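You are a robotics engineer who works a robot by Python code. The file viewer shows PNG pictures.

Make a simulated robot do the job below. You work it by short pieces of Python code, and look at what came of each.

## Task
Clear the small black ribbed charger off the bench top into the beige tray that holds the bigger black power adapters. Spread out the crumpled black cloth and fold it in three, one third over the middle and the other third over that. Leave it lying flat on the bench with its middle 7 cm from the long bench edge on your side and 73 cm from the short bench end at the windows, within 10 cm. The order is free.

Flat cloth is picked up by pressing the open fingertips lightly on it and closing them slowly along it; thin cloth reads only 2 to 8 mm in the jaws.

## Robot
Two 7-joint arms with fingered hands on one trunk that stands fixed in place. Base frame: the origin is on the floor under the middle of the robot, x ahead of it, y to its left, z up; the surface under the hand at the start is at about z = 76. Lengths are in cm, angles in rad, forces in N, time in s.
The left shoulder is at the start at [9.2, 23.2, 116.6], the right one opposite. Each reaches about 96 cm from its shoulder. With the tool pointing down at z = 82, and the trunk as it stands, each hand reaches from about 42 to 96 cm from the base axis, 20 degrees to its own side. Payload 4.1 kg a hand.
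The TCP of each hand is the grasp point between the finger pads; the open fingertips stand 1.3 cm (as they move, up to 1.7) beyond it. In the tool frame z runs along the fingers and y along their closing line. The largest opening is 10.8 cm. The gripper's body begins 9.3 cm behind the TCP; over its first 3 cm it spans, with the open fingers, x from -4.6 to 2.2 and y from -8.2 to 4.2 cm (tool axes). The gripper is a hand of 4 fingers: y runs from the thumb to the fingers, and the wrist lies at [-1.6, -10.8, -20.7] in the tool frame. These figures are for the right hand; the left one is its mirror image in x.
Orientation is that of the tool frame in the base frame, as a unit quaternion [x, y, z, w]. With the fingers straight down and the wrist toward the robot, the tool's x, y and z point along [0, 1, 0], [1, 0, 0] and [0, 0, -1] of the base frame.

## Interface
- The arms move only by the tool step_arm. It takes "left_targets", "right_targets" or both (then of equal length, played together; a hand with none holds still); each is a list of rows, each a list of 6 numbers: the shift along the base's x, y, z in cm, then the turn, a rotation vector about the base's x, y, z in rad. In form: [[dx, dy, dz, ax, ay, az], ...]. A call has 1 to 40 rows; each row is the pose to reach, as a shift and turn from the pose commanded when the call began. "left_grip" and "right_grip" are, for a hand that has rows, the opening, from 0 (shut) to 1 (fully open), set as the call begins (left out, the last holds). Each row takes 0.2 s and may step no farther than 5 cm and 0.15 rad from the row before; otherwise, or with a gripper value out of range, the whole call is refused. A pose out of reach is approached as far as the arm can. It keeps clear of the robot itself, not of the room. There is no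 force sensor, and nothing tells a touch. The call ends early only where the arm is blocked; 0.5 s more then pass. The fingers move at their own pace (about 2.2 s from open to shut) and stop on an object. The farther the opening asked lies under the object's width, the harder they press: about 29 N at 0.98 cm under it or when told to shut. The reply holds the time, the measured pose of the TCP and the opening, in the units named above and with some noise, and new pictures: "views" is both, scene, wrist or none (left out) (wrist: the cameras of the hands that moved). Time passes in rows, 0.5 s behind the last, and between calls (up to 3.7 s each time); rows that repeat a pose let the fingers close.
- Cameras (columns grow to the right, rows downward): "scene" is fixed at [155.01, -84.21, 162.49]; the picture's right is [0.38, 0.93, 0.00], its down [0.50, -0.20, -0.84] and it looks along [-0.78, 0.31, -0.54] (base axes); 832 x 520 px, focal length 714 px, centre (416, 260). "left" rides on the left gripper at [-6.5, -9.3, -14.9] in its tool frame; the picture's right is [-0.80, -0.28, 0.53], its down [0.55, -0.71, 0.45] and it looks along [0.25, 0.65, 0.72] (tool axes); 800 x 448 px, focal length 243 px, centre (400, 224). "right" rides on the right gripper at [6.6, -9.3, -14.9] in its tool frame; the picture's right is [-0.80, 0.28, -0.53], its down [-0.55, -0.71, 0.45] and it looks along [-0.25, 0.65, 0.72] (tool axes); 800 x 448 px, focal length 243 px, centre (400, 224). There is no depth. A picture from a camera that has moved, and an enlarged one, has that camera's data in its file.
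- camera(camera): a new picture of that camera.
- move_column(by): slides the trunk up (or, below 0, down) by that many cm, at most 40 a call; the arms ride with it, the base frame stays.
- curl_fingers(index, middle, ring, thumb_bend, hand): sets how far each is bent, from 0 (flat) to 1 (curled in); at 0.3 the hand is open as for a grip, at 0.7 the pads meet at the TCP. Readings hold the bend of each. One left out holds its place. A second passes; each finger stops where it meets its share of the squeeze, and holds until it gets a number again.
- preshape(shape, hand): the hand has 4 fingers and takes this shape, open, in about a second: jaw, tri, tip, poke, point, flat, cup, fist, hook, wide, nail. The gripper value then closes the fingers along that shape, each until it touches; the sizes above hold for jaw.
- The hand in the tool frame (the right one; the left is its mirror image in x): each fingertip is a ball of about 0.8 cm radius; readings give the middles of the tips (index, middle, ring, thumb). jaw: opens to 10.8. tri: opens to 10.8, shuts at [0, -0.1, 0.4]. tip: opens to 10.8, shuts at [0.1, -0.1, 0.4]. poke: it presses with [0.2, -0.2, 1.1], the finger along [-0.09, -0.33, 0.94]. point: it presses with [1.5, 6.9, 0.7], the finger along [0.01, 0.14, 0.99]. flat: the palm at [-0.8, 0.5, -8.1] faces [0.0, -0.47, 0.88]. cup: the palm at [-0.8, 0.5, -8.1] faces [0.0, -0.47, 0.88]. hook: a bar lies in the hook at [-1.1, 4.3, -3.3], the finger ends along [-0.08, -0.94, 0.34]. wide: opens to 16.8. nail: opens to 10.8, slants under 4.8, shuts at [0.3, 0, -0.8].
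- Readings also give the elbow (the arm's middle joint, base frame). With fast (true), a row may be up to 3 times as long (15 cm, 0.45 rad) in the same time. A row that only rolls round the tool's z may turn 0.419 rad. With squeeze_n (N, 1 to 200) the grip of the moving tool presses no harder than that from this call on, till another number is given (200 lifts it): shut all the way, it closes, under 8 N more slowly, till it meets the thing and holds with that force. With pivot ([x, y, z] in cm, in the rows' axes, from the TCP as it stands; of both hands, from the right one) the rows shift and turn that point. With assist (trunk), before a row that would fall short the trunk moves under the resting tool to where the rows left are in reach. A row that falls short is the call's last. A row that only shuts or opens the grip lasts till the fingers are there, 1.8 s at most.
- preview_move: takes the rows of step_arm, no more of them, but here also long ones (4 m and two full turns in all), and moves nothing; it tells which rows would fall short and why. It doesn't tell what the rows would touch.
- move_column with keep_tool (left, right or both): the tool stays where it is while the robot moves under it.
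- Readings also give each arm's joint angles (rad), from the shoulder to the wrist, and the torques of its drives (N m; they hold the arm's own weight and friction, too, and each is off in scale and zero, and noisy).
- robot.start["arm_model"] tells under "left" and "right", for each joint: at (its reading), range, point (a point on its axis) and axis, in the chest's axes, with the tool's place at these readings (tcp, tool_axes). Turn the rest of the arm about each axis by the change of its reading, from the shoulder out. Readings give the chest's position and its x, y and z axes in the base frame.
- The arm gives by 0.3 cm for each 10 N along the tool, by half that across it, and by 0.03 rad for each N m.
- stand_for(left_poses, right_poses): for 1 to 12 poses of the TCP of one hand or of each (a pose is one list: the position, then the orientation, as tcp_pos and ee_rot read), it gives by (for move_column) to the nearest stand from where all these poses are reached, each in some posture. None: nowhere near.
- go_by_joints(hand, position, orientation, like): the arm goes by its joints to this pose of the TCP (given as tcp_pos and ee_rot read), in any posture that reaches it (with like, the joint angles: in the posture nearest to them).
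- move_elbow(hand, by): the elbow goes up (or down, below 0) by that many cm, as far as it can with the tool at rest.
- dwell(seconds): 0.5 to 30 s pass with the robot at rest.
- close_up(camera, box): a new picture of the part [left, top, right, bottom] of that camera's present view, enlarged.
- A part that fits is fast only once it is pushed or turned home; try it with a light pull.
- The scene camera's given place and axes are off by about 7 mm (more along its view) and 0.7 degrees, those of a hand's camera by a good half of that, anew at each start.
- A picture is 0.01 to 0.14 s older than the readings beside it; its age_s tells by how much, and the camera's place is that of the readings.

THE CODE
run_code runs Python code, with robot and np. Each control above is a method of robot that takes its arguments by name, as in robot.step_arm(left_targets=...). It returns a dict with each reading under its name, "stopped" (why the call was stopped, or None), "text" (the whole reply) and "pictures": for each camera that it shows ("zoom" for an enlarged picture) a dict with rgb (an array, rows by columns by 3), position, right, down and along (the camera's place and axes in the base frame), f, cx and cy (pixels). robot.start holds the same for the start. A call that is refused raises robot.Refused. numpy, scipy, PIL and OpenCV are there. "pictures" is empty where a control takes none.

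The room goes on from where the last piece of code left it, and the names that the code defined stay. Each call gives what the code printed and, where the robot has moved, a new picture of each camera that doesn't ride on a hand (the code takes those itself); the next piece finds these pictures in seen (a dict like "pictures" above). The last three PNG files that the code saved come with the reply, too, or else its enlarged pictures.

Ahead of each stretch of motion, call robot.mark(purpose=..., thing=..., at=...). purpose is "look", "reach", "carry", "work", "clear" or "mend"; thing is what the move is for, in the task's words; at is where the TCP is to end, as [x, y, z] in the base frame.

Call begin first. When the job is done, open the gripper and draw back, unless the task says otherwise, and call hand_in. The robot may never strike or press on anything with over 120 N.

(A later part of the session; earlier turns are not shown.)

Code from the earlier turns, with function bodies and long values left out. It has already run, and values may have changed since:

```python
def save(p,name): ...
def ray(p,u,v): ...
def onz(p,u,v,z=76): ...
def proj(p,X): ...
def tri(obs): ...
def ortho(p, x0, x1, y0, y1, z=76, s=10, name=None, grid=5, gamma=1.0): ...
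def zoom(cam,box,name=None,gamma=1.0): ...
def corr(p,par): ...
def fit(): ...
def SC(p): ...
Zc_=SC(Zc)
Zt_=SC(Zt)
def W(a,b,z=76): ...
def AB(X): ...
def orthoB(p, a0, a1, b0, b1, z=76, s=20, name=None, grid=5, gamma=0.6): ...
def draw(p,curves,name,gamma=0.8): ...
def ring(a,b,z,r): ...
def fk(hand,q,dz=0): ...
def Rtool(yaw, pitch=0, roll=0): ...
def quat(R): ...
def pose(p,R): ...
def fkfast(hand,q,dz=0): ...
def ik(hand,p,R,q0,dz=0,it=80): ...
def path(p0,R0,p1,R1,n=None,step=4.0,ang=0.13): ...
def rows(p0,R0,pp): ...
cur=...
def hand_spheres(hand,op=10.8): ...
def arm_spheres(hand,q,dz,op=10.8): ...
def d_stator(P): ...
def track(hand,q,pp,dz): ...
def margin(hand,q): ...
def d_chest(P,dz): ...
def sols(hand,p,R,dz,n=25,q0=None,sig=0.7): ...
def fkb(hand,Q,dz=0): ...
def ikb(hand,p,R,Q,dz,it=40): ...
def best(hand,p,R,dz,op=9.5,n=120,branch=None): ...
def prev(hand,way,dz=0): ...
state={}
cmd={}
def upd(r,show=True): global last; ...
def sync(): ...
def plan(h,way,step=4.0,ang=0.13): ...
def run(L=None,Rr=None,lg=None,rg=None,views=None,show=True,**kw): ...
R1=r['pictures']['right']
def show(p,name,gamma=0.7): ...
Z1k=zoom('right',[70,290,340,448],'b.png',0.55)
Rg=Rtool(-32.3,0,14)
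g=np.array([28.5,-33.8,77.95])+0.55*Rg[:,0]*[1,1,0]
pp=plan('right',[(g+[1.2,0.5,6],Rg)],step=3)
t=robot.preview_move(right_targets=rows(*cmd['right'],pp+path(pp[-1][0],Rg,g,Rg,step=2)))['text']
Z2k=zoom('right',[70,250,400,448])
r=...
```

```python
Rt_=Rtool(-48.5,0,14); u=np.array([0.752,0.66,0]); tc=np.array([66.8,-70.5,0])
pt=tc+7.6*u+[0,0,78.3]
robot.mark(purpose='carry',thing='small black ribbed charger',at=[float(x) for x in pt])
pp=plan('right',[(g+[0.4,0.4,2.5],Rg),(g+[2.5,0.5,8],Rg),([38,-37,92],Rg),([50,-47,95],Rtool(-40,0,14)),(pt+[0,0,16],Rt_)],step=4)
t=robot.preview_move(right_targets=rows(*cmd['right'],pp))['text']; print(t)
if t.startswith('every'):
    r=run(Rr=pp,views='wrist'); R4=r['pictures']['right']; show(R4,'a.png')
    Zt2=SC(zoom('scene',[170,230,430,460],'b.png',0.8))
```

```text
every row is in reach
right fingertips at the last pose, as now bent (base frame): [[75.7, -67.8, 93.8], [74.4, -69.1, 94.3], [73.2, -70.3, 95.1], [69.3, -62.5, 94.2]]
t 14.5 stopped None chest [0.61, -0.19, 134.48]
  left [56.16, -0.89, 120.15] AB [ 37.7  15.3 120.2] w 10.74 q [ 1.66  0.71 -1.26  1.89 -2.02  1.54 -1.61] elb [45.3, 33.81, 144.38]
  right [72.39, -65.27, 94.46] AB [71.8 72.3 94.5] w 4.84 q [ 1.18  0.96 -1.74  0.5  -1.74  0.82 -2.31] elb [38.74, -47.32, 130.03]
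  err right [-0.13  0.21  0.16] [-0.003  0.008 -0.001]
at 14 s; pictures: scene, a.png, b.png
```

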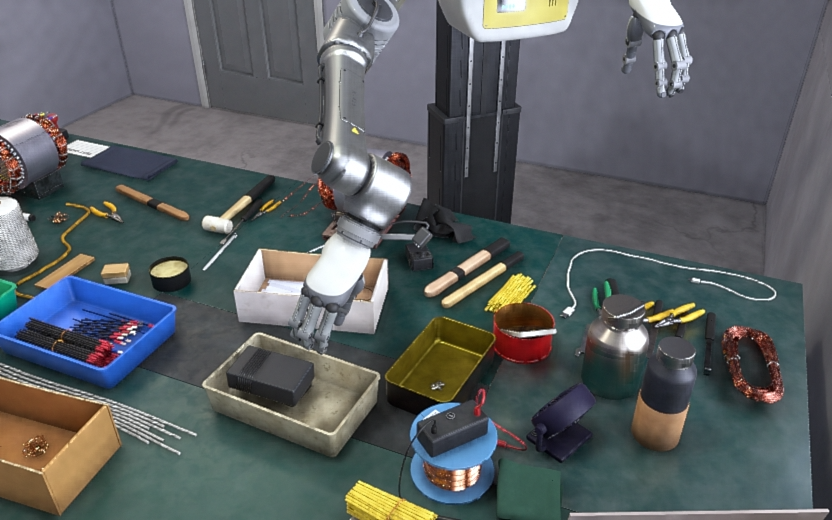

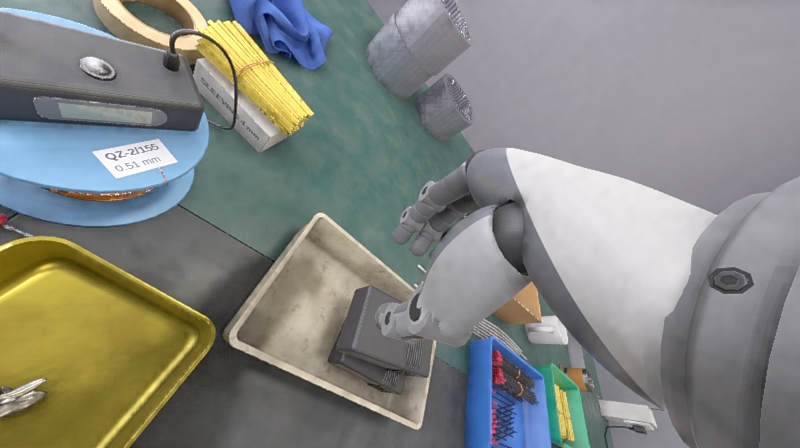

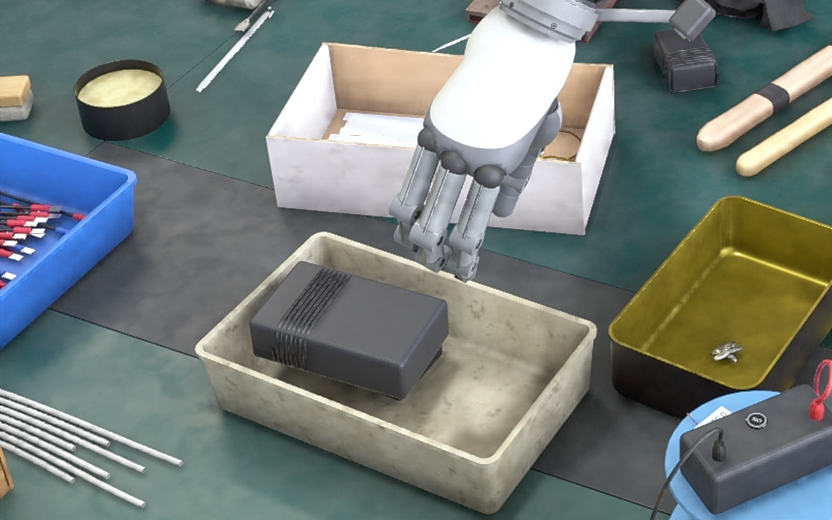

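```python
Zc2=SC(zoom('scene',[380,195,490,285],'a.png',0.6))
Z4t=zoom('right',[200,200,480,440],'b.png',0.8)
orthoB(Zc2,55,100,-5,35,z=78.85,s=20,name='c.png')
```

```text
at 14 s; pictures: a.png, b.png, c.png
```

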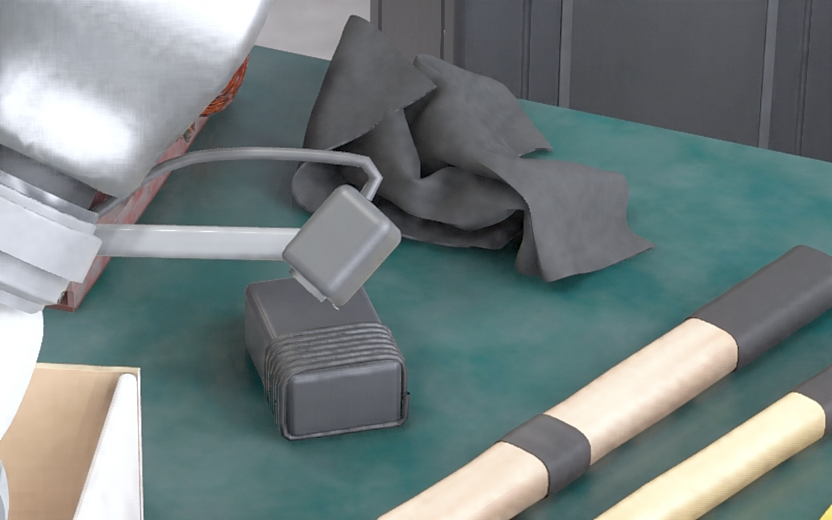

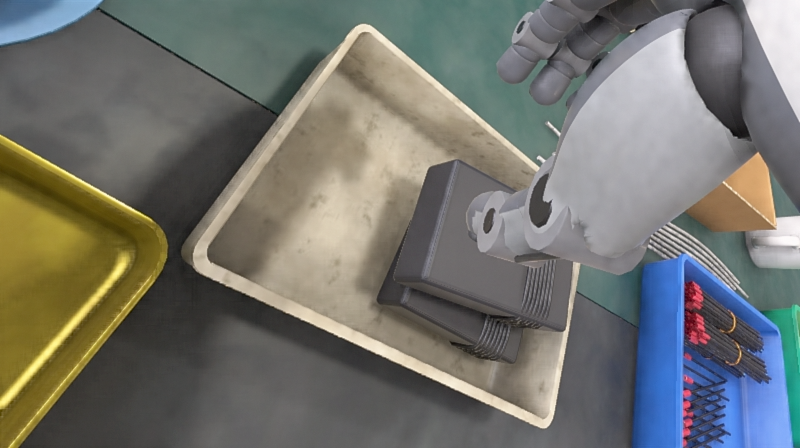

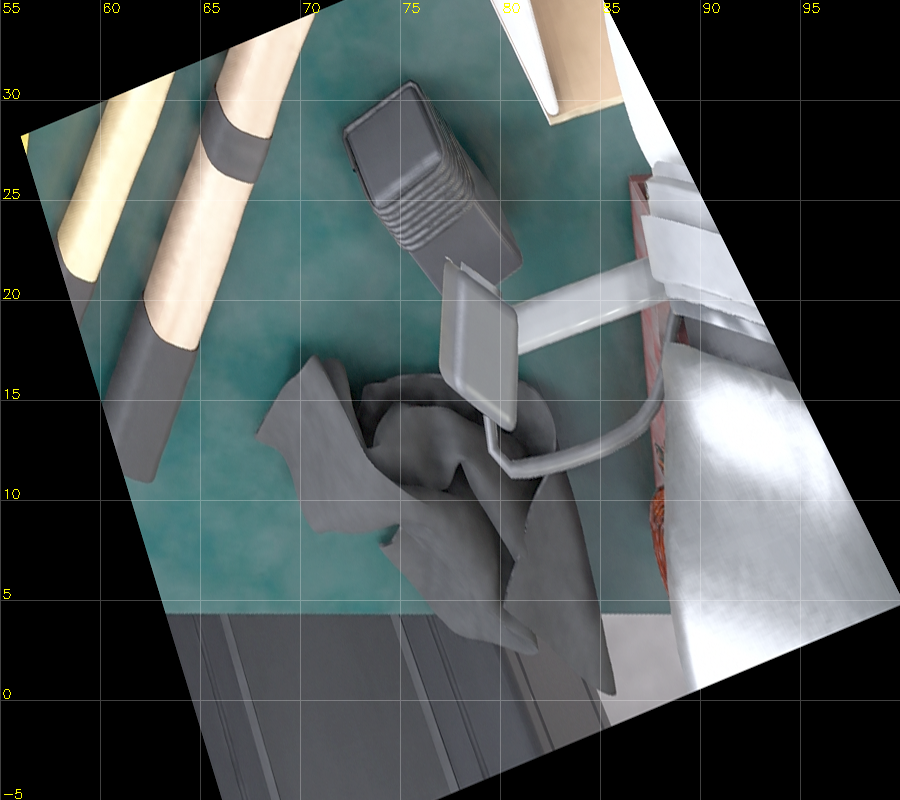

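```python
def UV(X): X=np.asarray(X)-tc; return np.round([X@u,X@np.array([u[1],-u[0],0]),X[2]],1)
for n,a,b in [('adapter far top',(412,278),(456,161)),('adapter near top',(482,185),(420,279)),('rim far',(543,433),(364,27)),('rim near',(707,224),(197,262)),('rim near-left',(290,81),(548,423)),('low adapter near',(474,258),(379,299))]:
    X,e=tri([(Zt_,*a),(Z4t,*b)]); print(n,np.round(X,1),UV(X),e)
print('floor',[UV(onz(Z4t,*p_,76.3)) for p_ in [(345,75),(238,275),(400,328)]])
fl,fr=onz(Zc2,288,440,76),onz(Zc2,406,423,76); print(fl,fr,np.linalg.norm(fl-fr))
tl,tr_,bl=onz(Zc2,290,373,78.85),onz(Zc2,400,358,78.85),onz(Zc2,249,285,78.85); print(tl,tr_,bl)
print(np.degrees(np.arctan2(*(tl-bl)[[1,0]])),np.degrees(np.arctan2(*(fr-fl)[[1,0]]))-90)
print('old',onz(Zc_,198,462),onz(Zc_,326,473),[onz(Zc_,*p_,78.85) for p_ in [(352,303),(237,294),(326,401),(202,392)]])
```

```text
adapter far top [ 71.1 -71.1  83.7] [ 2.8  3.3 83.7] [[-0.3, -0.3], [-0.2, -0.1]]
adapter near top [ 65.8 -66.5  83.4] [ 1.9 -3.7 83.4] [[-1.2, -1.0], [-1.2, -0.4]]
rim far [ 81.  -68.   82.3] [12.3  7.5 82.3] [[-1.2, -0.6], [-0.8, -0.3]]
rim near [ 71.1 -57.1  82.2] [12.1 -7.2 82.2] [[-1.2, -0.4], [-1.5, -0.1]]
rim near-left [ 53.2 -73.3  82.6] [-12.1  -6.9  82.6] [[-2.0, -3.8], [-3.0, -2.0]]
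low adapter near [ 64.1 -67.   77.5] [ 0.3 -4.4 77.5] [[-1.5, -1.2], [-1.4, -0.4]]
floor [array([10. ,  7.3, 76.3]), array([ 8.5, -6.4, 76.3]), array([-2.9, -5.1, 76.3])]
[ 36.62935972 -37.19770242  76.        ] [ 37.24533291 -32.6745262   76.        ] 4.564925640399718
[ 36.46843126 -37.04106526  78.85      ] [ 37.06686013 -32.87647741  78.85      ] [ 30.17600987 -36.20603745  78.85      ]
-7.559197109852586 -7.754923960300019
old [ 30.12417212 -37.32238161  76.        ] [ 32.41715849 -33.52799151  76.        ] [array([ 26.73660136, -30.21342786,  78.85      ]), array([ 24.64796385, -33.70975378,  78.85      ]), array([ 32.34100349, -33.50365203,  78.85      ]), array([ 30.22416485, -37.17647341,  78.85      ])]
at 14 s; pictures: none, as the robot has not moved
```

```python
ch2=np.array([33.45,-34.6,77.45])
for yaw,pitch,roll in [(-97.7,0,0),(-97.7,0,8),(-97.7,-10,0),(82.3,0,0)]:
    R=Rtool(yaw,pitch,roll); g2=ch2+0.8*R[:,0]*[1,1,0]
    pp=plan('right',[([48,-44,94],Rtool(-70 if yaw<0 else 10,pitch,roll)),(g2+[2,0,9],R),(g2,R),(g2+[2,0,9],R),([48,-44,94],Rtool(-70 if yaw<0 else 10,pitch,roll)),(pt+[0,0,15],Rtool(-49,pitch,roll))],step=4.8,ang=0.145)
    print(yaw,pitch,roll,len(pp),robot.preview_move(right_targets=rows(*cmd['right'],pp[:40]))['text'])
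    for x in best('right',g2,R,19.8,branch=1,n=200)[:3]: print('   ',*[np.round(y,2) for y in x])
```

```text
-97.7 0 0 26 every row is in reach
right fingertips at the last pose, as now bent (base frame): [[75.2, -67.1, 93.0], [73.7, -68.3, 93.0], [72.4, -69.6, 93.4], [70.1, -63.0, 93.1]]
    0.45 3.49 23.9 [ 0.89  0.91 -1.78  1.85 -2.28  1.55 -0.02] [ 33.96 -48.59 120.47]
    0.46 3.49 23.9 [ 0.89  0.91 -1.79  1.85 -2.28  1.55 -0.01] [ 34.02 -48.55 120.51]
    0.5 3.49 23.9 [ 0.94  0.9  -1.86  1.84 -2.25  1.51  0.02] [ 35.24 -47.74 121.34]
-97.7 0 8 26 every row is in reach
right fingertips at the last pose, as now bent (base frame): [[75.1, -67.1, 92.9], [73.7, -68.3, 93.2], [72.5, -69.5, 93.8], [70.0, -63.0, 93.1]]
    0.57 4.31 26.42 [ 1.06  0.86 -1.99  1.75 -2.05  1.39 -0.1 ] [ 37.85 -45.8  123.52]
    0.58 4.31 26.42 [ 1.05  0.86 -1.98  1.75 -2.06  1.4  -0.1 ] [ 37.69 -45.95 123.4 ]
    0.58 4.31 26.42 [ 1.03  0.87 -1.94  1.76 -2.07  1.42 -0.11] [ 37.1  -46.46 122.96]
-97.7 -10 0 26 every row is in reach
right fingertips at the last pose, as now bent (base frame): [[75.1, -67.0, 92.5], [73.7, -68.2, 92.5], [72.4, -69.5, 92.9], [70.1, -63.0, 93.7]]
    0.58 3.35 24.64 [ 0.91  1.02 -1.81  1.9  -2.29  1.33 -0.05] [ 32.56 -51.26 123.18]
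    0.59 3.35 24.64 [ 1.03  0.97 -1.98  1.89 -2.24  1.25  0.03] [ 35.34 -49.35 124.9 ]
    0.61 3.35 24.64 [ 1.    0.99 -1.93  1.89 -2.25  1.27  0.01] [ 34.65 -49.87 124.48]
82.3 0 0 38 every row is in reach
right fingertips at the last pose, as now bent (base frame): [[75.2, -67.1, 93.0], [73.7, -68.3, 93.0], [72.4, -69.6, 93.4], [70.1, -63.0, 93.1]]
    0.81 1.21 29.2 [ 0.33  1.32 -1.41  1.7  -0.77  0.38  1.17] [ 15.49 -59.76 123.25]
    0.7 1.21 29.2 [ 0.59  1.35 -1.81  1.81 -0.2   0.21  0.68] [ 19.63 -59.44 126.17]
    0.53 1.21 29.2 [ 0.78  1.34 -2.04  1.97  0.64  0.09 -0.1 ] [ 22.76 -58.74 128.3 ]
at 14 s; pictures: scene
```

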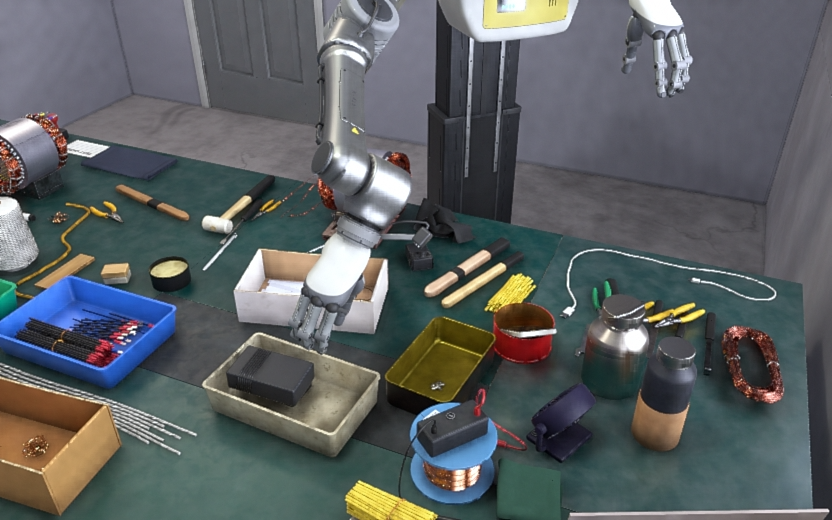

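```python
Rg2=Rtool(-97.7,0,0); ch2=np.array([33.45,-34.6,77.6]); g2=ch2+0.6*Rg2[:,0]
robot.mark(purpose='mend',thing='small black ribbed charger',at=[float(x) for x in g2])
pp=plan('right',[([48,-44,94],Rtool(-72,0,5)),(g2+[1,0,8],Rg2)],step=4.6)
r=run(Rr=pp,rg=0.68,views='wrist'); R5=r['pictures']['right']; show(R5,'a.png')
orthoB(R5,60,95,5,35,z=78.85,s=25,name='b.png')
```

```text
t 17.4 stopped None chest [0.56, -0.07, 134.3]
  left [56.2, -0.87, 120.13] AB [ 37.7  15.3 120.1] w 10.74 q [ 1.66  0.7  -1.26  1.88 -2.01  1.54 -1.61] elb [45.5, 33.62, 144.31]
  right [34.72, -34.43, 85.89] AB [76.6 23.9 85.9] w 7.32 q [ 1.1   0.99 -1.87  2.04 -2.14  1.58  0.06] elb [36.2, -49.23, 127.5]
  err right [-0.32  0.25  0.29] [-0.002  0.002 -0.002]
at 17 s; pictures: scene, a.png, b.png
```

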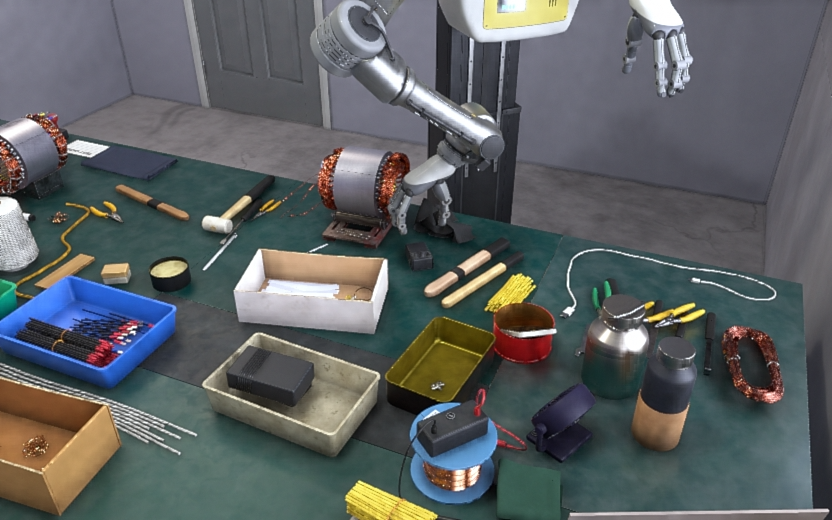

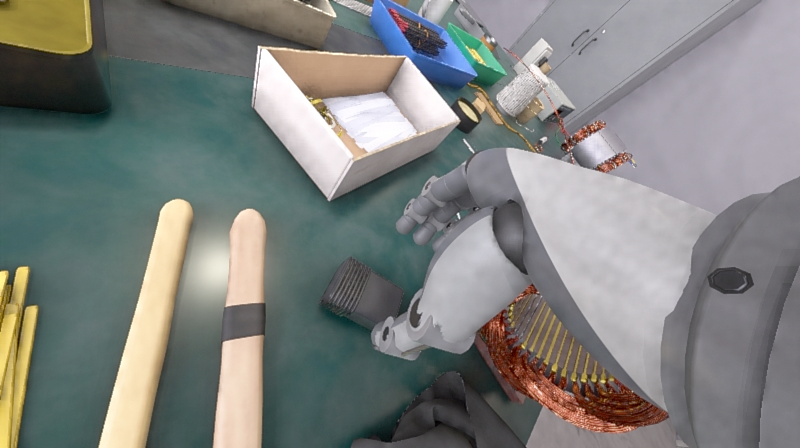

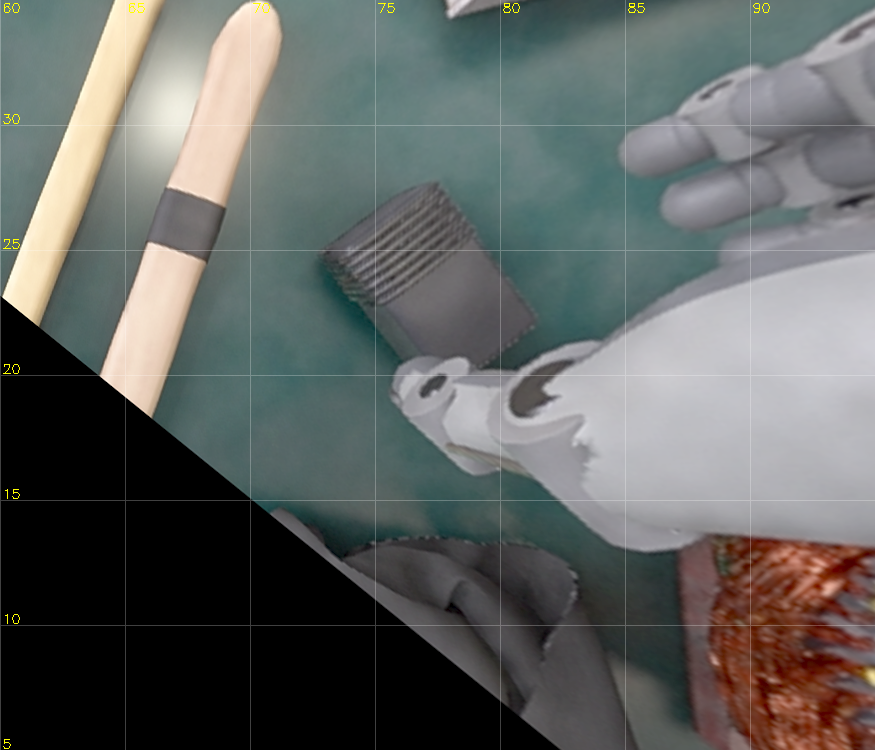

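```python
Zside=SC(zoom('scene',[370,120,520,280],'a.png',0.8)); side_state=dict(state)
Z5k=zoom('right',[340,340,540,448])
ch2=W(77.55,23.35,77.55); g2=ch2+0.6*Rg2[:,0]
r=run(Rr=plan('right',[(g2+[0,0,2],Rg2),(g2,Rg2)],step=2.5),show=False)
r=run(Rr=[(g2,Rg2)]*2,rg=0.2,squeeze_n=22)
print(state['right_fingertips'])
zoom('scene',[380,200,480,280],'b.png',0.7)
```

```text
t 20.4 stopped None chest [0.55, -0.09, 134.35]
  left [56.2, -0.89, 120.12] AB [ 37.7  15.3 120.1] w 10.74 q [ 1.66  0.7  -1.26  1.88 -2.01  1.54 -1.61] elb [45.5, 33.62, 144.31]
  right [34.12, -34.51, 77.79] AB [77.1 23.5 77.8] w 3.97 q [ 0.98  0.88 -1.91  1.84 -2.23  1.48  0.05] elb [36.16, -47.15, 122.03]
  err right [-0.15  0.32  0.24] [0.    0.006 0.   ]
[[0.78, 2.88, 0.4], [-0.93, 2.7, 0.39], [-2.88, 2.76, -0.02], [-0.27, -2.85, 0.33]]
at 20 s; pictures: scene, a.png, b.png
```

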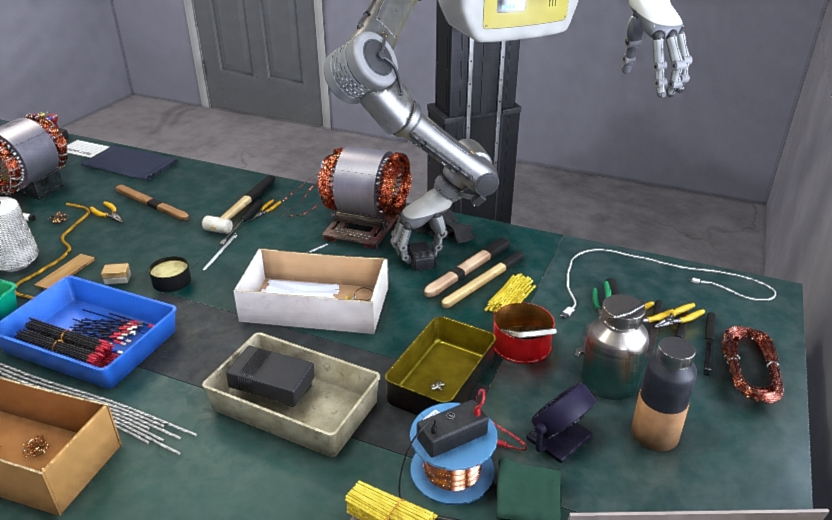

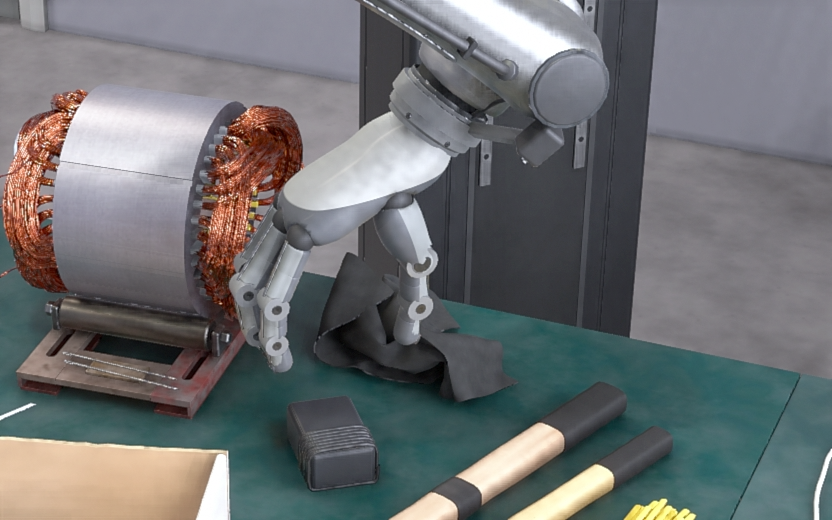

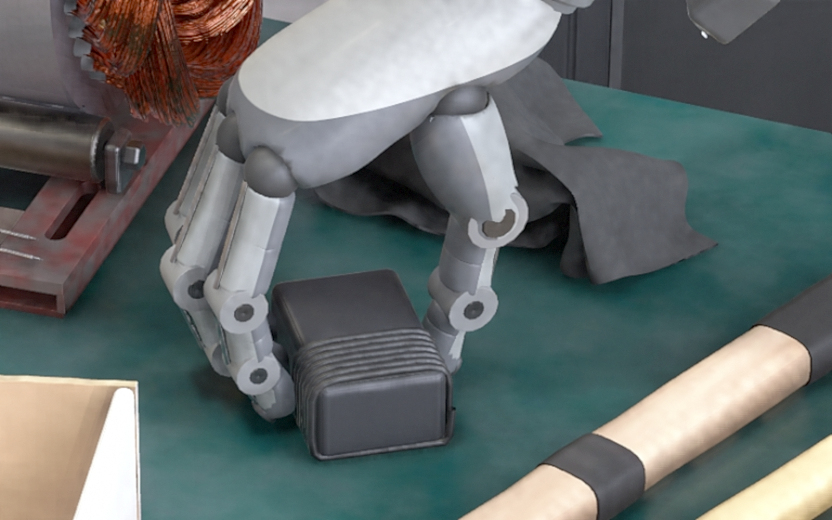

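```python
Rt2=Rtool(-48.7,0,0); pt=tc+7.7*u+[0,0,78.0]
robot.mark(purpose='carry',thing='small black ribbed charger',at=[float(x) for x in pt])
r=run(Rr=plan('right',[(g2+[0,0,0.8],Rg2),(g2+[0.3,0,3],Rg2)],step=1.2))
print(state['right_fingertips'])
zoom('scene',[380,190,480,280],'a.png',0.7)
```

```text
t 21.5 stopped None chest [0.55, -0.1, 134.34]
  left [56.2, -0.9, 120.12] AB [ 37.7  15.3 120.1] w 10.74 q [ 1.66  0.7  -1.26  1.88 -2.01  1.54 -1.61] elb [45.5, 33.62, 144.31]
  right [34.43, -34.64, 80.55] AB [76.9 23.8 80.6] w 3.96 q [ 1.02  0.92 -1.9   1.91 -2.2   1.52  0.05] elb [36.61, -48.18, 124.19]
  err right [-0.14  0.19  0.  ] [0.    0.006 0.   ]
[[0.78, 2.88, 0.4], [-0.99, 2.7, 0.48], [-2.88, 2.76, -0.02], [-0.27, -2.85, 0.33]]
at 21 s; pictures: scene, a.png
```

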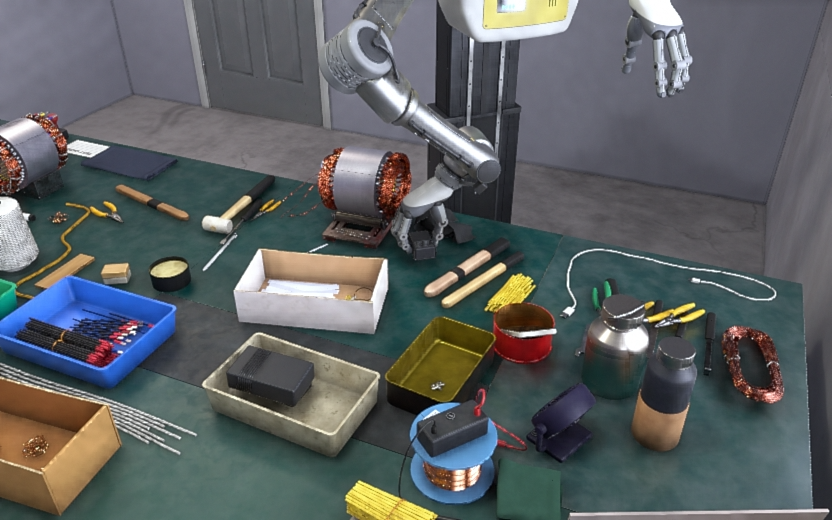

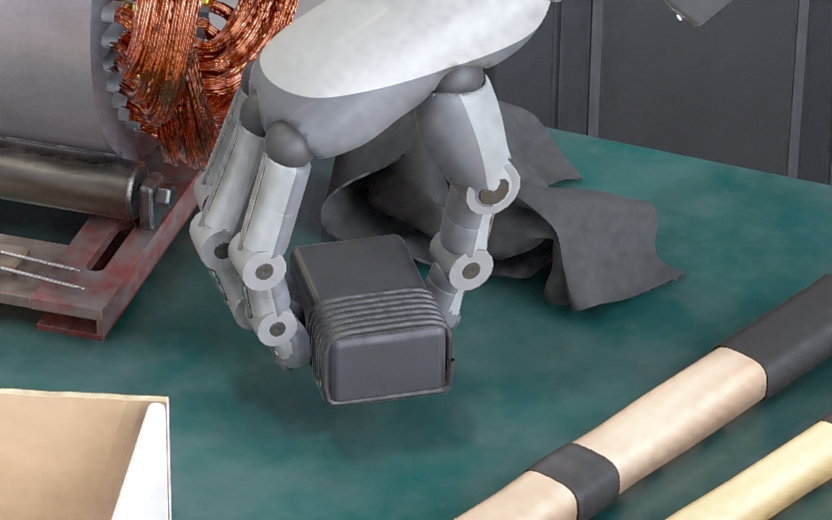

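```python
pp=plan('right',[(g2+[1.5,-0.3,7],Rg2),([41,-38.5,89.5],Rtool(-88,0,0)),([53,-48.5,92],Rtool(-68,0,0)),(pt+[-2,1.7,14],Rt2),(pt+[0,0,13],Rt2)],step=3.0,ang=0.09)
t=robot.preview_move(right_targets=rows(*cmd['right'],pp))['text']; print(len(pp),t)
if t.startswith('every'):
    r=run(Rr=pp,views='wrist'); R6=r['pictures']['right']; show(R6,'a.png')
    Zt3=SC(zoom('scene',[200,290,400,460],'b.png',0.8))
    Z6=zoom('right',[220,190,480,400],'c.png',0.8)
```

```text
20 every row is in reach
right fingertips at the last pose, as now bent (base frame): [[75.0, -66.8, 90.7], [73.5, -67.9, 90.7], [72.1, -69.1, 91.1], [70.4, -63.1, 90.8]]
t 26.1 stopped None chest [0.69, -0.23, 134.18]
  left [56.27, -0.92, 120.13] AB [ 37.7  15.4 120.1] w 10.74 q [ 1.66  0.71 -1.25  1.89 -2.01  1.55 -1.61] elb [45.09, 33.77, 144.15]
  right [72.57, -65.27, 91.06] AB [71.6 72.4 91.1] w 3.88 q [ 1.09  1.03 -1.73  0.55 -1.52  0.58 -2.32] elb [35.74, -50.1, 128.21]
  err right [-0.02  0.15  0.06] [0.003 0.003 0.003]
at 26 s; pictures: scene, a.png, b.png, c.png
```

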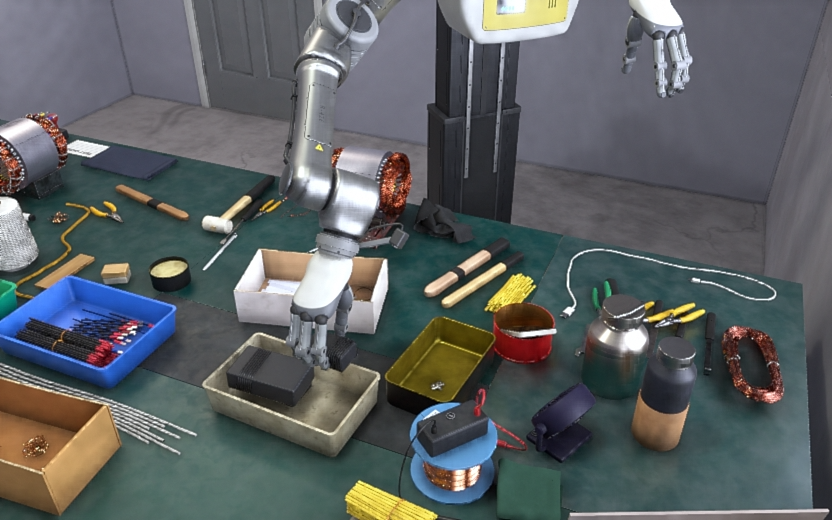

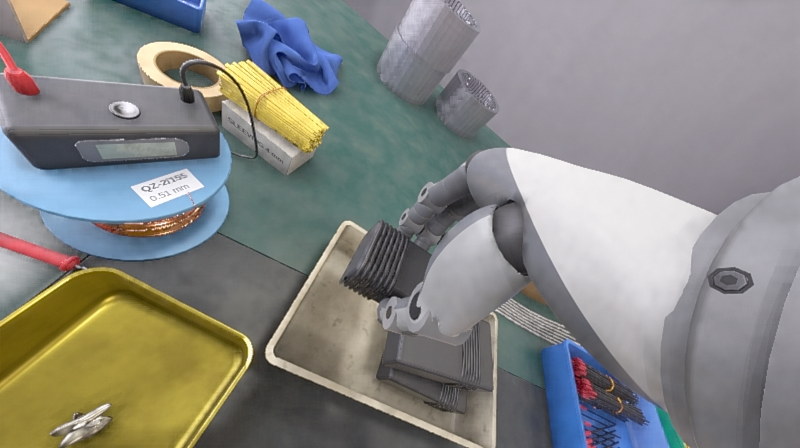

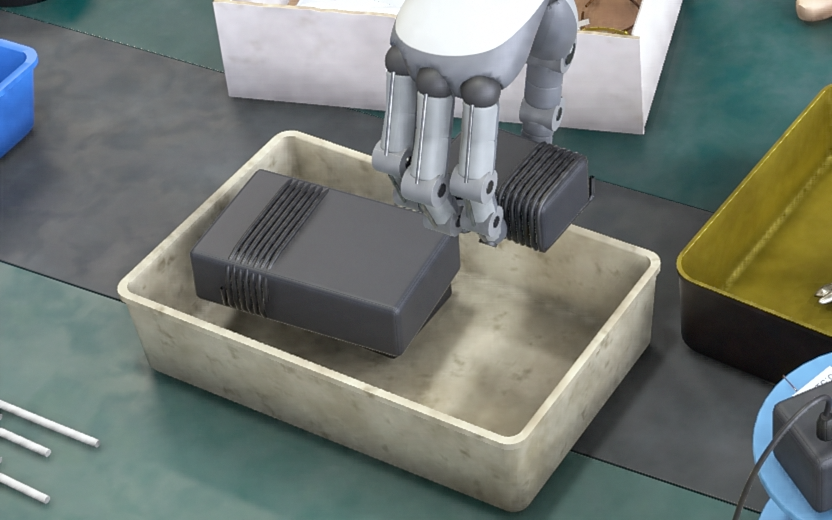

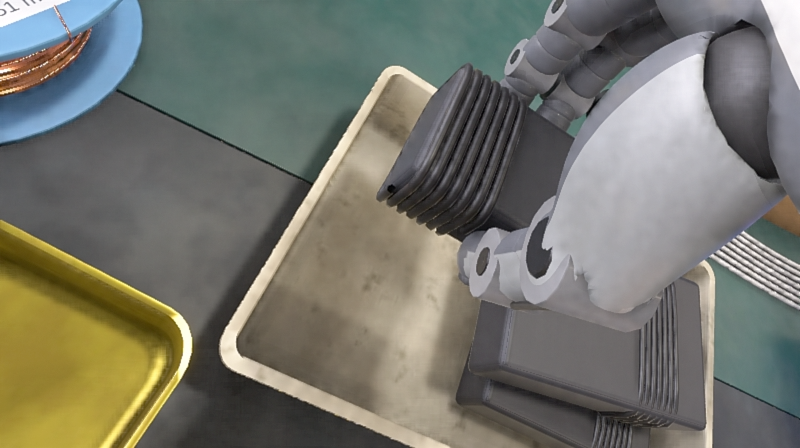

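```python
def T(X,h='right'): return np.round(cur[h][1].T@(np.asarray(X)-cur[h][0]),2)
for n,a,b in [('plug',(592,178),(392,188)),('topcorner',(543,208),(467,66)),('rim near',(655,262),(230,352)),('rim far',(512,441),(394,70)),('adapter near',(460,236),(494,371))]:
    X,e=tri([(Zt3,*a),(Z6,*b)]); print(n,np.round(X,1),UV(X),T(X),e)
print(state['right_fingertips'],UV(cur['right'][0]))
def box(c,R,s):
    V=np.array([[x,y,z] for x in(-1,1) for y in(-1,1) for z in(-1,1)])*np.array(s)/2
    V=V@R.T+c
    return [([V[i],V[j]],(0,255,0)) for i in range(8) for j in range(i) if bin(i^j).count('1')==1]
p,R=cur['right']
c=p+R@[0.2,0,0.2]
draw(Zt3,box(c,R,[7,4.3,2.85]),'a.png'); draw(Z6,box(c,R,[7,4.3,2.85]),'b.png')
```

```text
plug [ 73.5 -61.2  91. ] [11.2 -2.6 91. ] [ 3.4  -2.48  0.05] [[-2.4, -0.9], [-4.2, -0.5]]
topcorner [ 76.4 -64.5  92.5] [11.1  1.8 92.5] [ 3.32  1.97 -1.48] [[-3.2, -1.6], [-4.9, -0.9]]
rim near [ 71.  -57.2  81.9] [11.9 -7.2 81.9] [ 4.18 -7.02  9.18] [[-1.9, -0.3], [-3.0, 0.2]]
rim far [ 80.8 -68.   82.2] [12.2  7.4 82.2] [4.35 7.55 8.79] [[-1.4, -0.5], [-1.3, -0.2]]
adapter near [ 65.4 -66.6  82.5] [ 1.5 -3.9 82.5] [-6.26 -3.73  8.63] [[-4.4, -3.1], [-6.2, -1.3]]
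[[0.89, 2.88, 0.45], [-0.88, 2.66, 0.39], [-2.69, 2.69, -0.04], [-0.27, -2.85, 0.33]] [ 7.8 -0.1 91.1]
at 26 s; pictures: a.png, b.png
```

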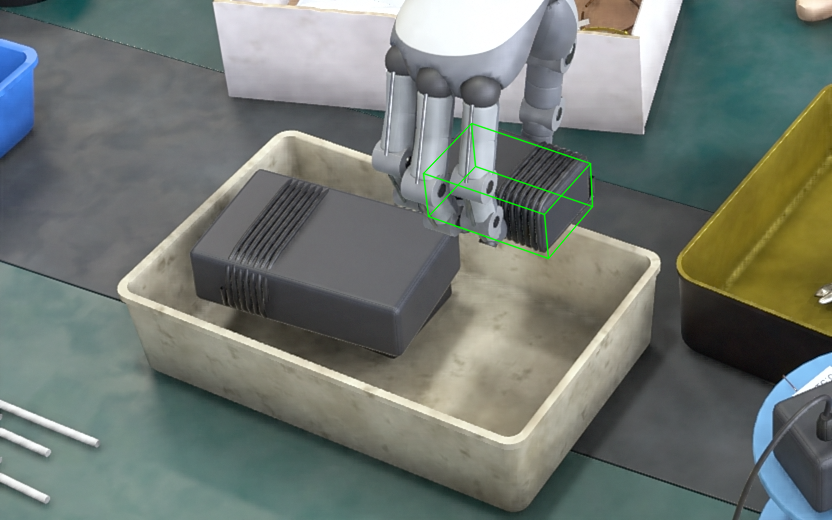

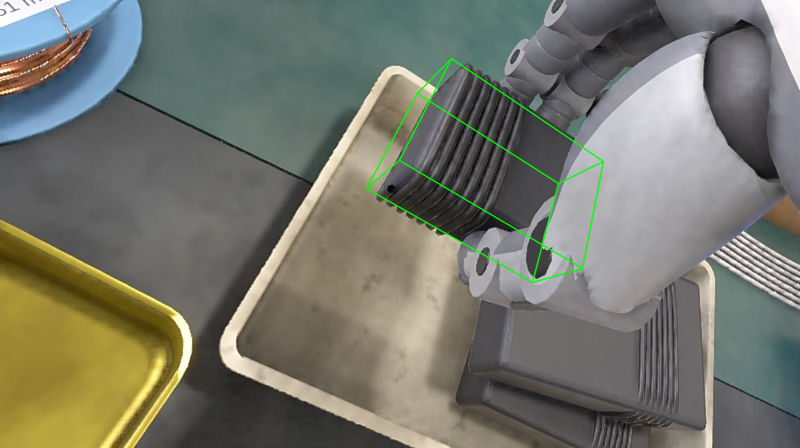

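```python
v_=np.array([u[1],-u[0],0])
Rt3=Rtool(-46.5,0,3); pt=tc+7.3*u-0.6*v_+[0,0,78.05]
robot.mark(purpose='carry',thing='small black ribbed charger',at=[float(x) for x in pt])
r=run(Rr=plan('right',[(pt+[0,0,11.5],Rt3)],step=1.5),show=False)
def column(by,**kw):
    r=robot.move_column(by=by,**kw); upd(r)
    for h in ('left','right'):
        if kw.get('keep_tool') not in (h,'both'): cmd[h]=(cmd[h][0]+[0,0,by],cmd[h][1])
    print({h:np.round(cur[h][0]-cmd[h][0],2) for h in cmd}); return r
column(-7)
print(UV(cur['right'][0]))
Zt4=SC(zoom('scene',[230,300,400,460],'a.png',0.8))
Z7=zoom('right',[220,150,520,420],'b.png',0.8)
```

```text
t 29.2 stopped None chest [0.55, -0.28, 127.15]
  left [56.27, -1.0, 113.27] AB [ 37.7  15.5 113.3] w 10.74 q [ 1.67  0.71 -1.26  1.88 -2.    1.54 -1.61] elb [45.1, 33.85, 137.16]
  right [71.77, -65.09, 82.84] AB [72.1 71.7 82.8] w 3.88 q [ 1.1   1.02 -1.78  0.57 -1.57  0.57 -2.28] elb [35.97, -49.78, 121.45]
{'left': array([0.06, 0.03, 0.21]), 'right': array([-0.12,  0.14,  0.29])}
[ 7.3 -0.8 82.8]
at 29 s; pictures: scene, a.png, b.png
```

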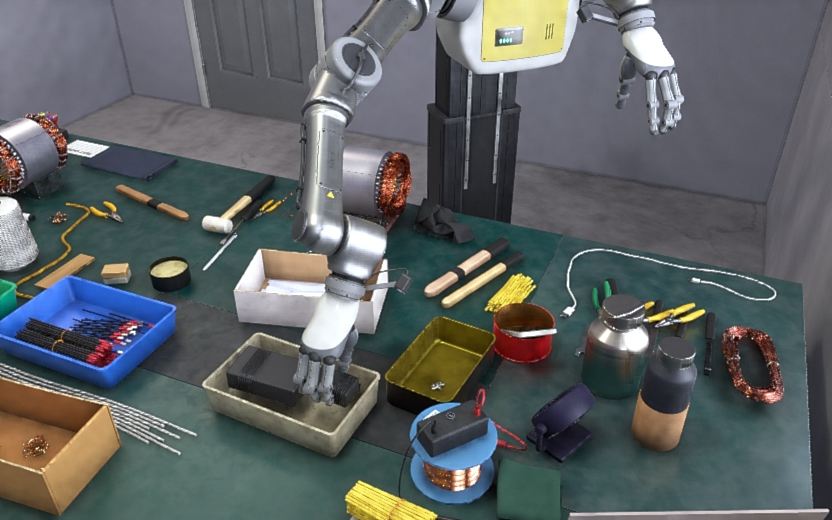

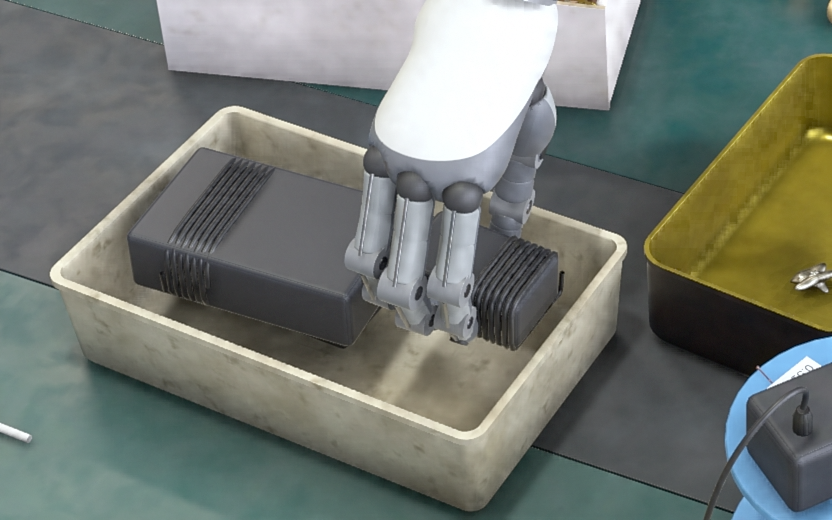

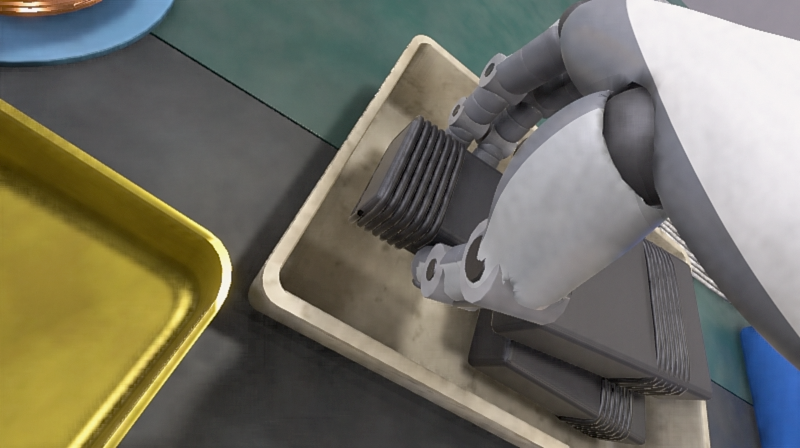

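```python
pp=plan('right',[(pt+[0,0,1.0],Rt3),(pt,Rt3)],step=1.3)
t=robot.preview_move(right_targets=rows(*cmd['right'],pp))['text']; print(t)
if t.startswith('every'):
    r=run(Rr=pp); print(UV(cur['right'][0]),state['right_fingertips'])
    Zt5=SC(zoom('scene',[230,300,400,460],'a.png',0.8))
    Z8=zoom('right',[220,150,520,420],'b.png',0.8)
```

```text
every row is in reach
right fingertips at the last pose, as now bent (base frame): [[74.4, -66.6, 77.8], [72.9, -67.6, 77.9], [71.6, -68.9, 78.4], [69.6, -63.1, 77.9]]
t 30.5 stopped None chest [0.56, -0.27, 127.15]
  left [56.26, -1.1, 113.19] AB [ 37.8  15.5 113.2] w 10.74 q [ 1.66  0.71 -1.26  1.88 -2.    1.54 -1.61] elb [45.1, 33.85, 137.16]
  right [71.75, -65.17, 78.19] AB [72.1 71.8 78.2] w 3.88 q [ 1.    0.9  -1.7   0.36 -1.47  0.53 -2.44] elb [36.63, -47.27, 116.2]
  err right [-0.14  0.06  0.14] [-0.001  0.001 -0.003]
[ 7.2 -0.7 78.2] [[0.89, 2.88, 0.45], [-0.88, 2.66, 0.39], [-2.68, 2.68, 0.02], [-0.27, -2.85, 0.33]]
at 31 s; pictures: scene, a.png, b.png
```

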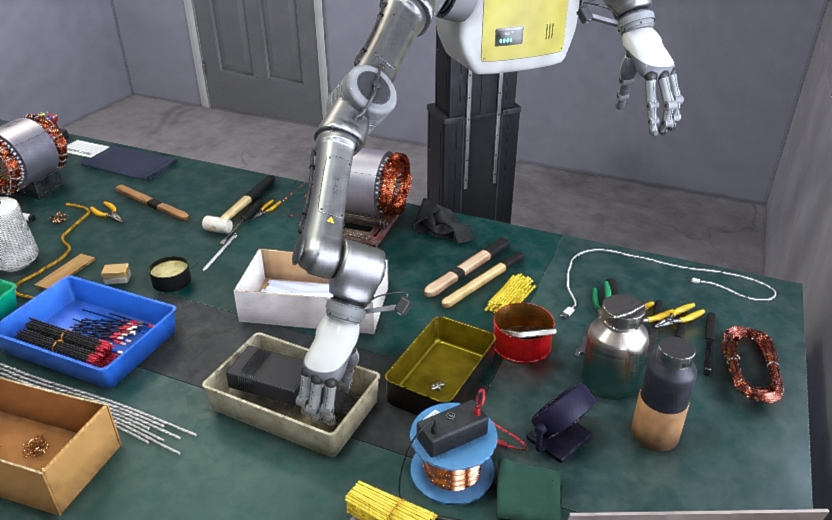

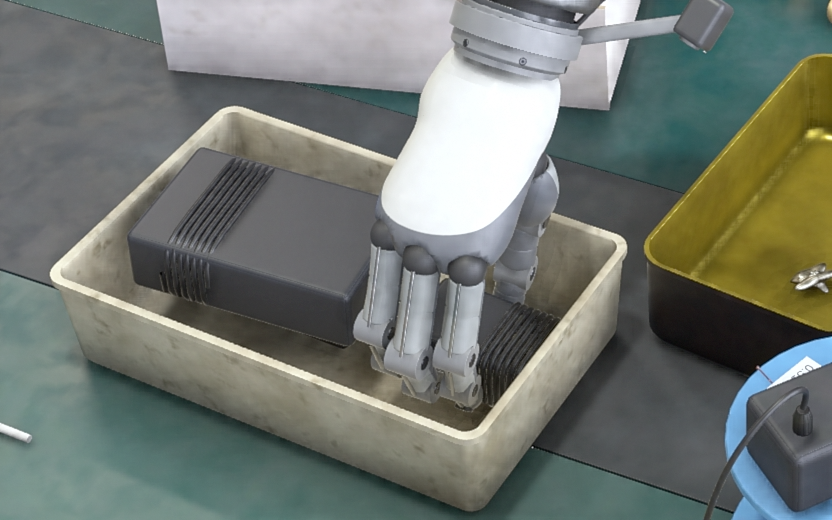

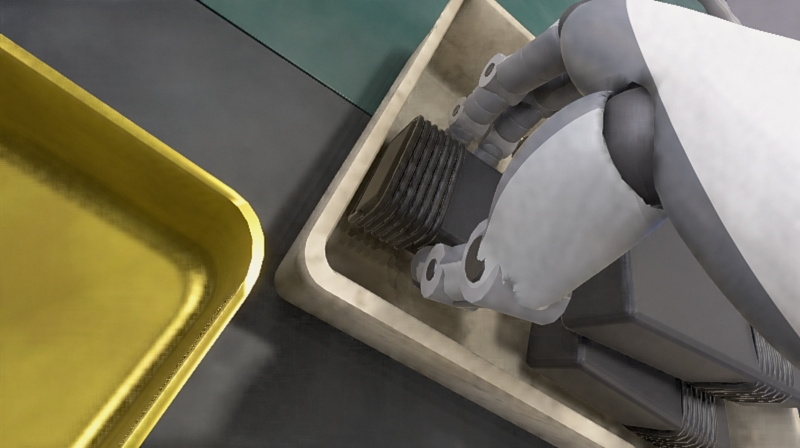

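```python
robot.mark(purpose='clear',thing='small black ribbed charger',at=[float(x) for x in pt+[0,0,9]])
r=run(Rr=[(pt+[0,0,-0.25],Rt3)]*2,rg=0.53)
print(state['right_fingertips'])
zoom('right',[220,150,520,420],'b.png',0.8)
Zk=SC(zoom('scene',[400,188,488,254],'a.png',0.5))
show(Z2k,'c.png',0.5)
```

```text
t 31.4 stopped None chest [0.54, -0.25, 127.15]
  left [56.26, -1.1, 113.18] AB [ 37.8  15.5 113.2] w 10.74 q [ 1.66  0.71 -1.26  1.88 -2.    1.54 -1.61] elb [45.0, 33.63, 137.52]
  right [71.79, -65.04, 78.03] AB [72.  71.7 78. ] w 4.7 q [ 0.99  0.89 -1.69  0.34 -1.46  0.53 -2.46] elb [36.66, -47.12, 115.97]
  err right [-0.1   0.19  0.23] [-0.005 -0.    -0.001]
[[0.91, 3.21, 0.42], [-0.84, 2.97, 0.42], [-2.71, 2.97, -0.01], [-0.23, -3.31, 0.24]]
at 32 s; pictures: scene, b.png, a.png, c.png
```

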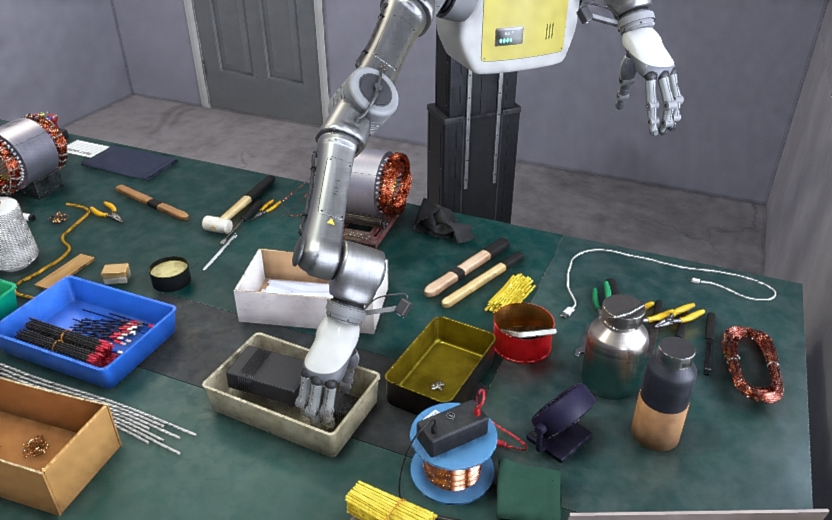

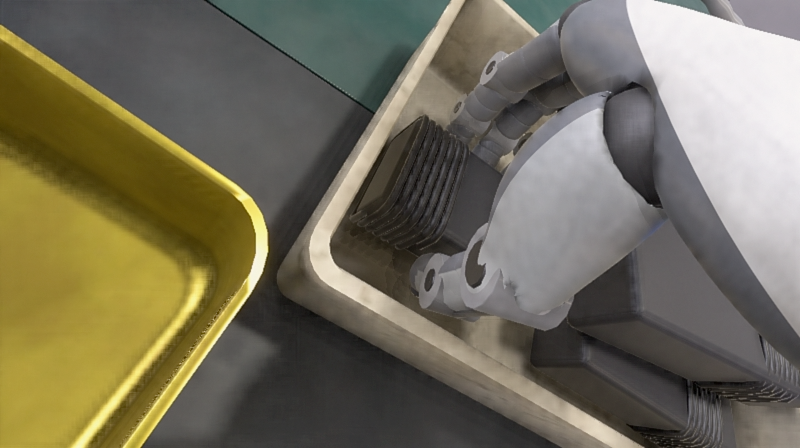

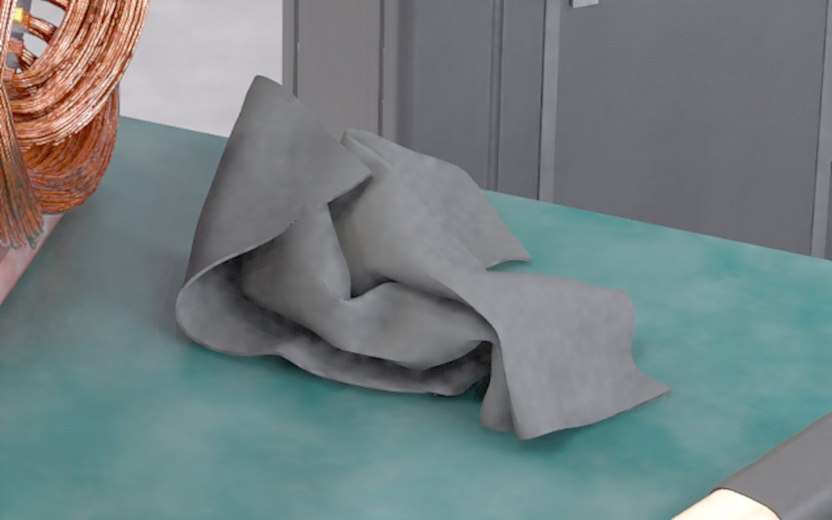

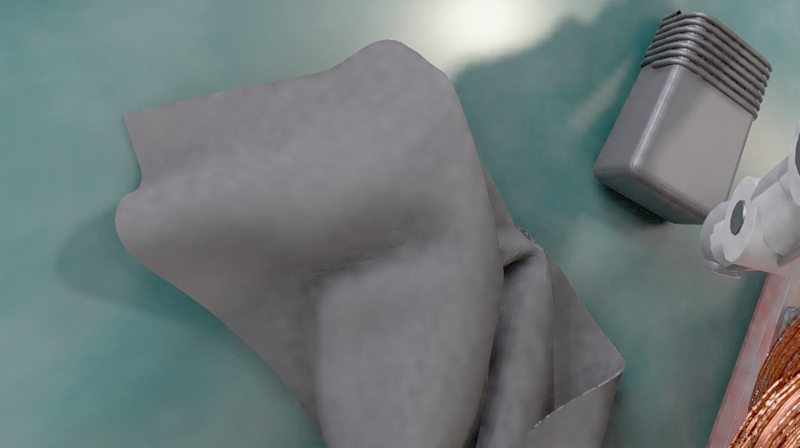

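```python
column(10)
print(state['right_grip_width'])
zoom('scene',[190,290,400,460],'a.png',0.8)
show(Z5k,'b.png',0.5); show(Z1k,'c.png',0.5)
```

```text
t 33.3 stopped None chest [0.73, -0.33, 137.35]
  left [56.25, -1.06, 122.94] AB [ 37.8  15.5 122.9] w 10.74 q [ 1.66  0.71 -1.26  1.89 -2.01  1.54 -1.61] elb [45.26, 33.58, 147.15]
  right [71.81, -65.18, 87.99] AB [72.1 71.8 88. ] w 5.72 q [ 0.98  0.88 -1.69  0.32 -1.46  0.52 -2.47] elb [36.69, -46.7, 125.5]
{'left': array([ 0.04, -0.03, -0.12]), 'right': array([-0.08,  0.05,  0.19])}
5.72
at 33 s; pictures: scene, a.png, b.png, c.png
```

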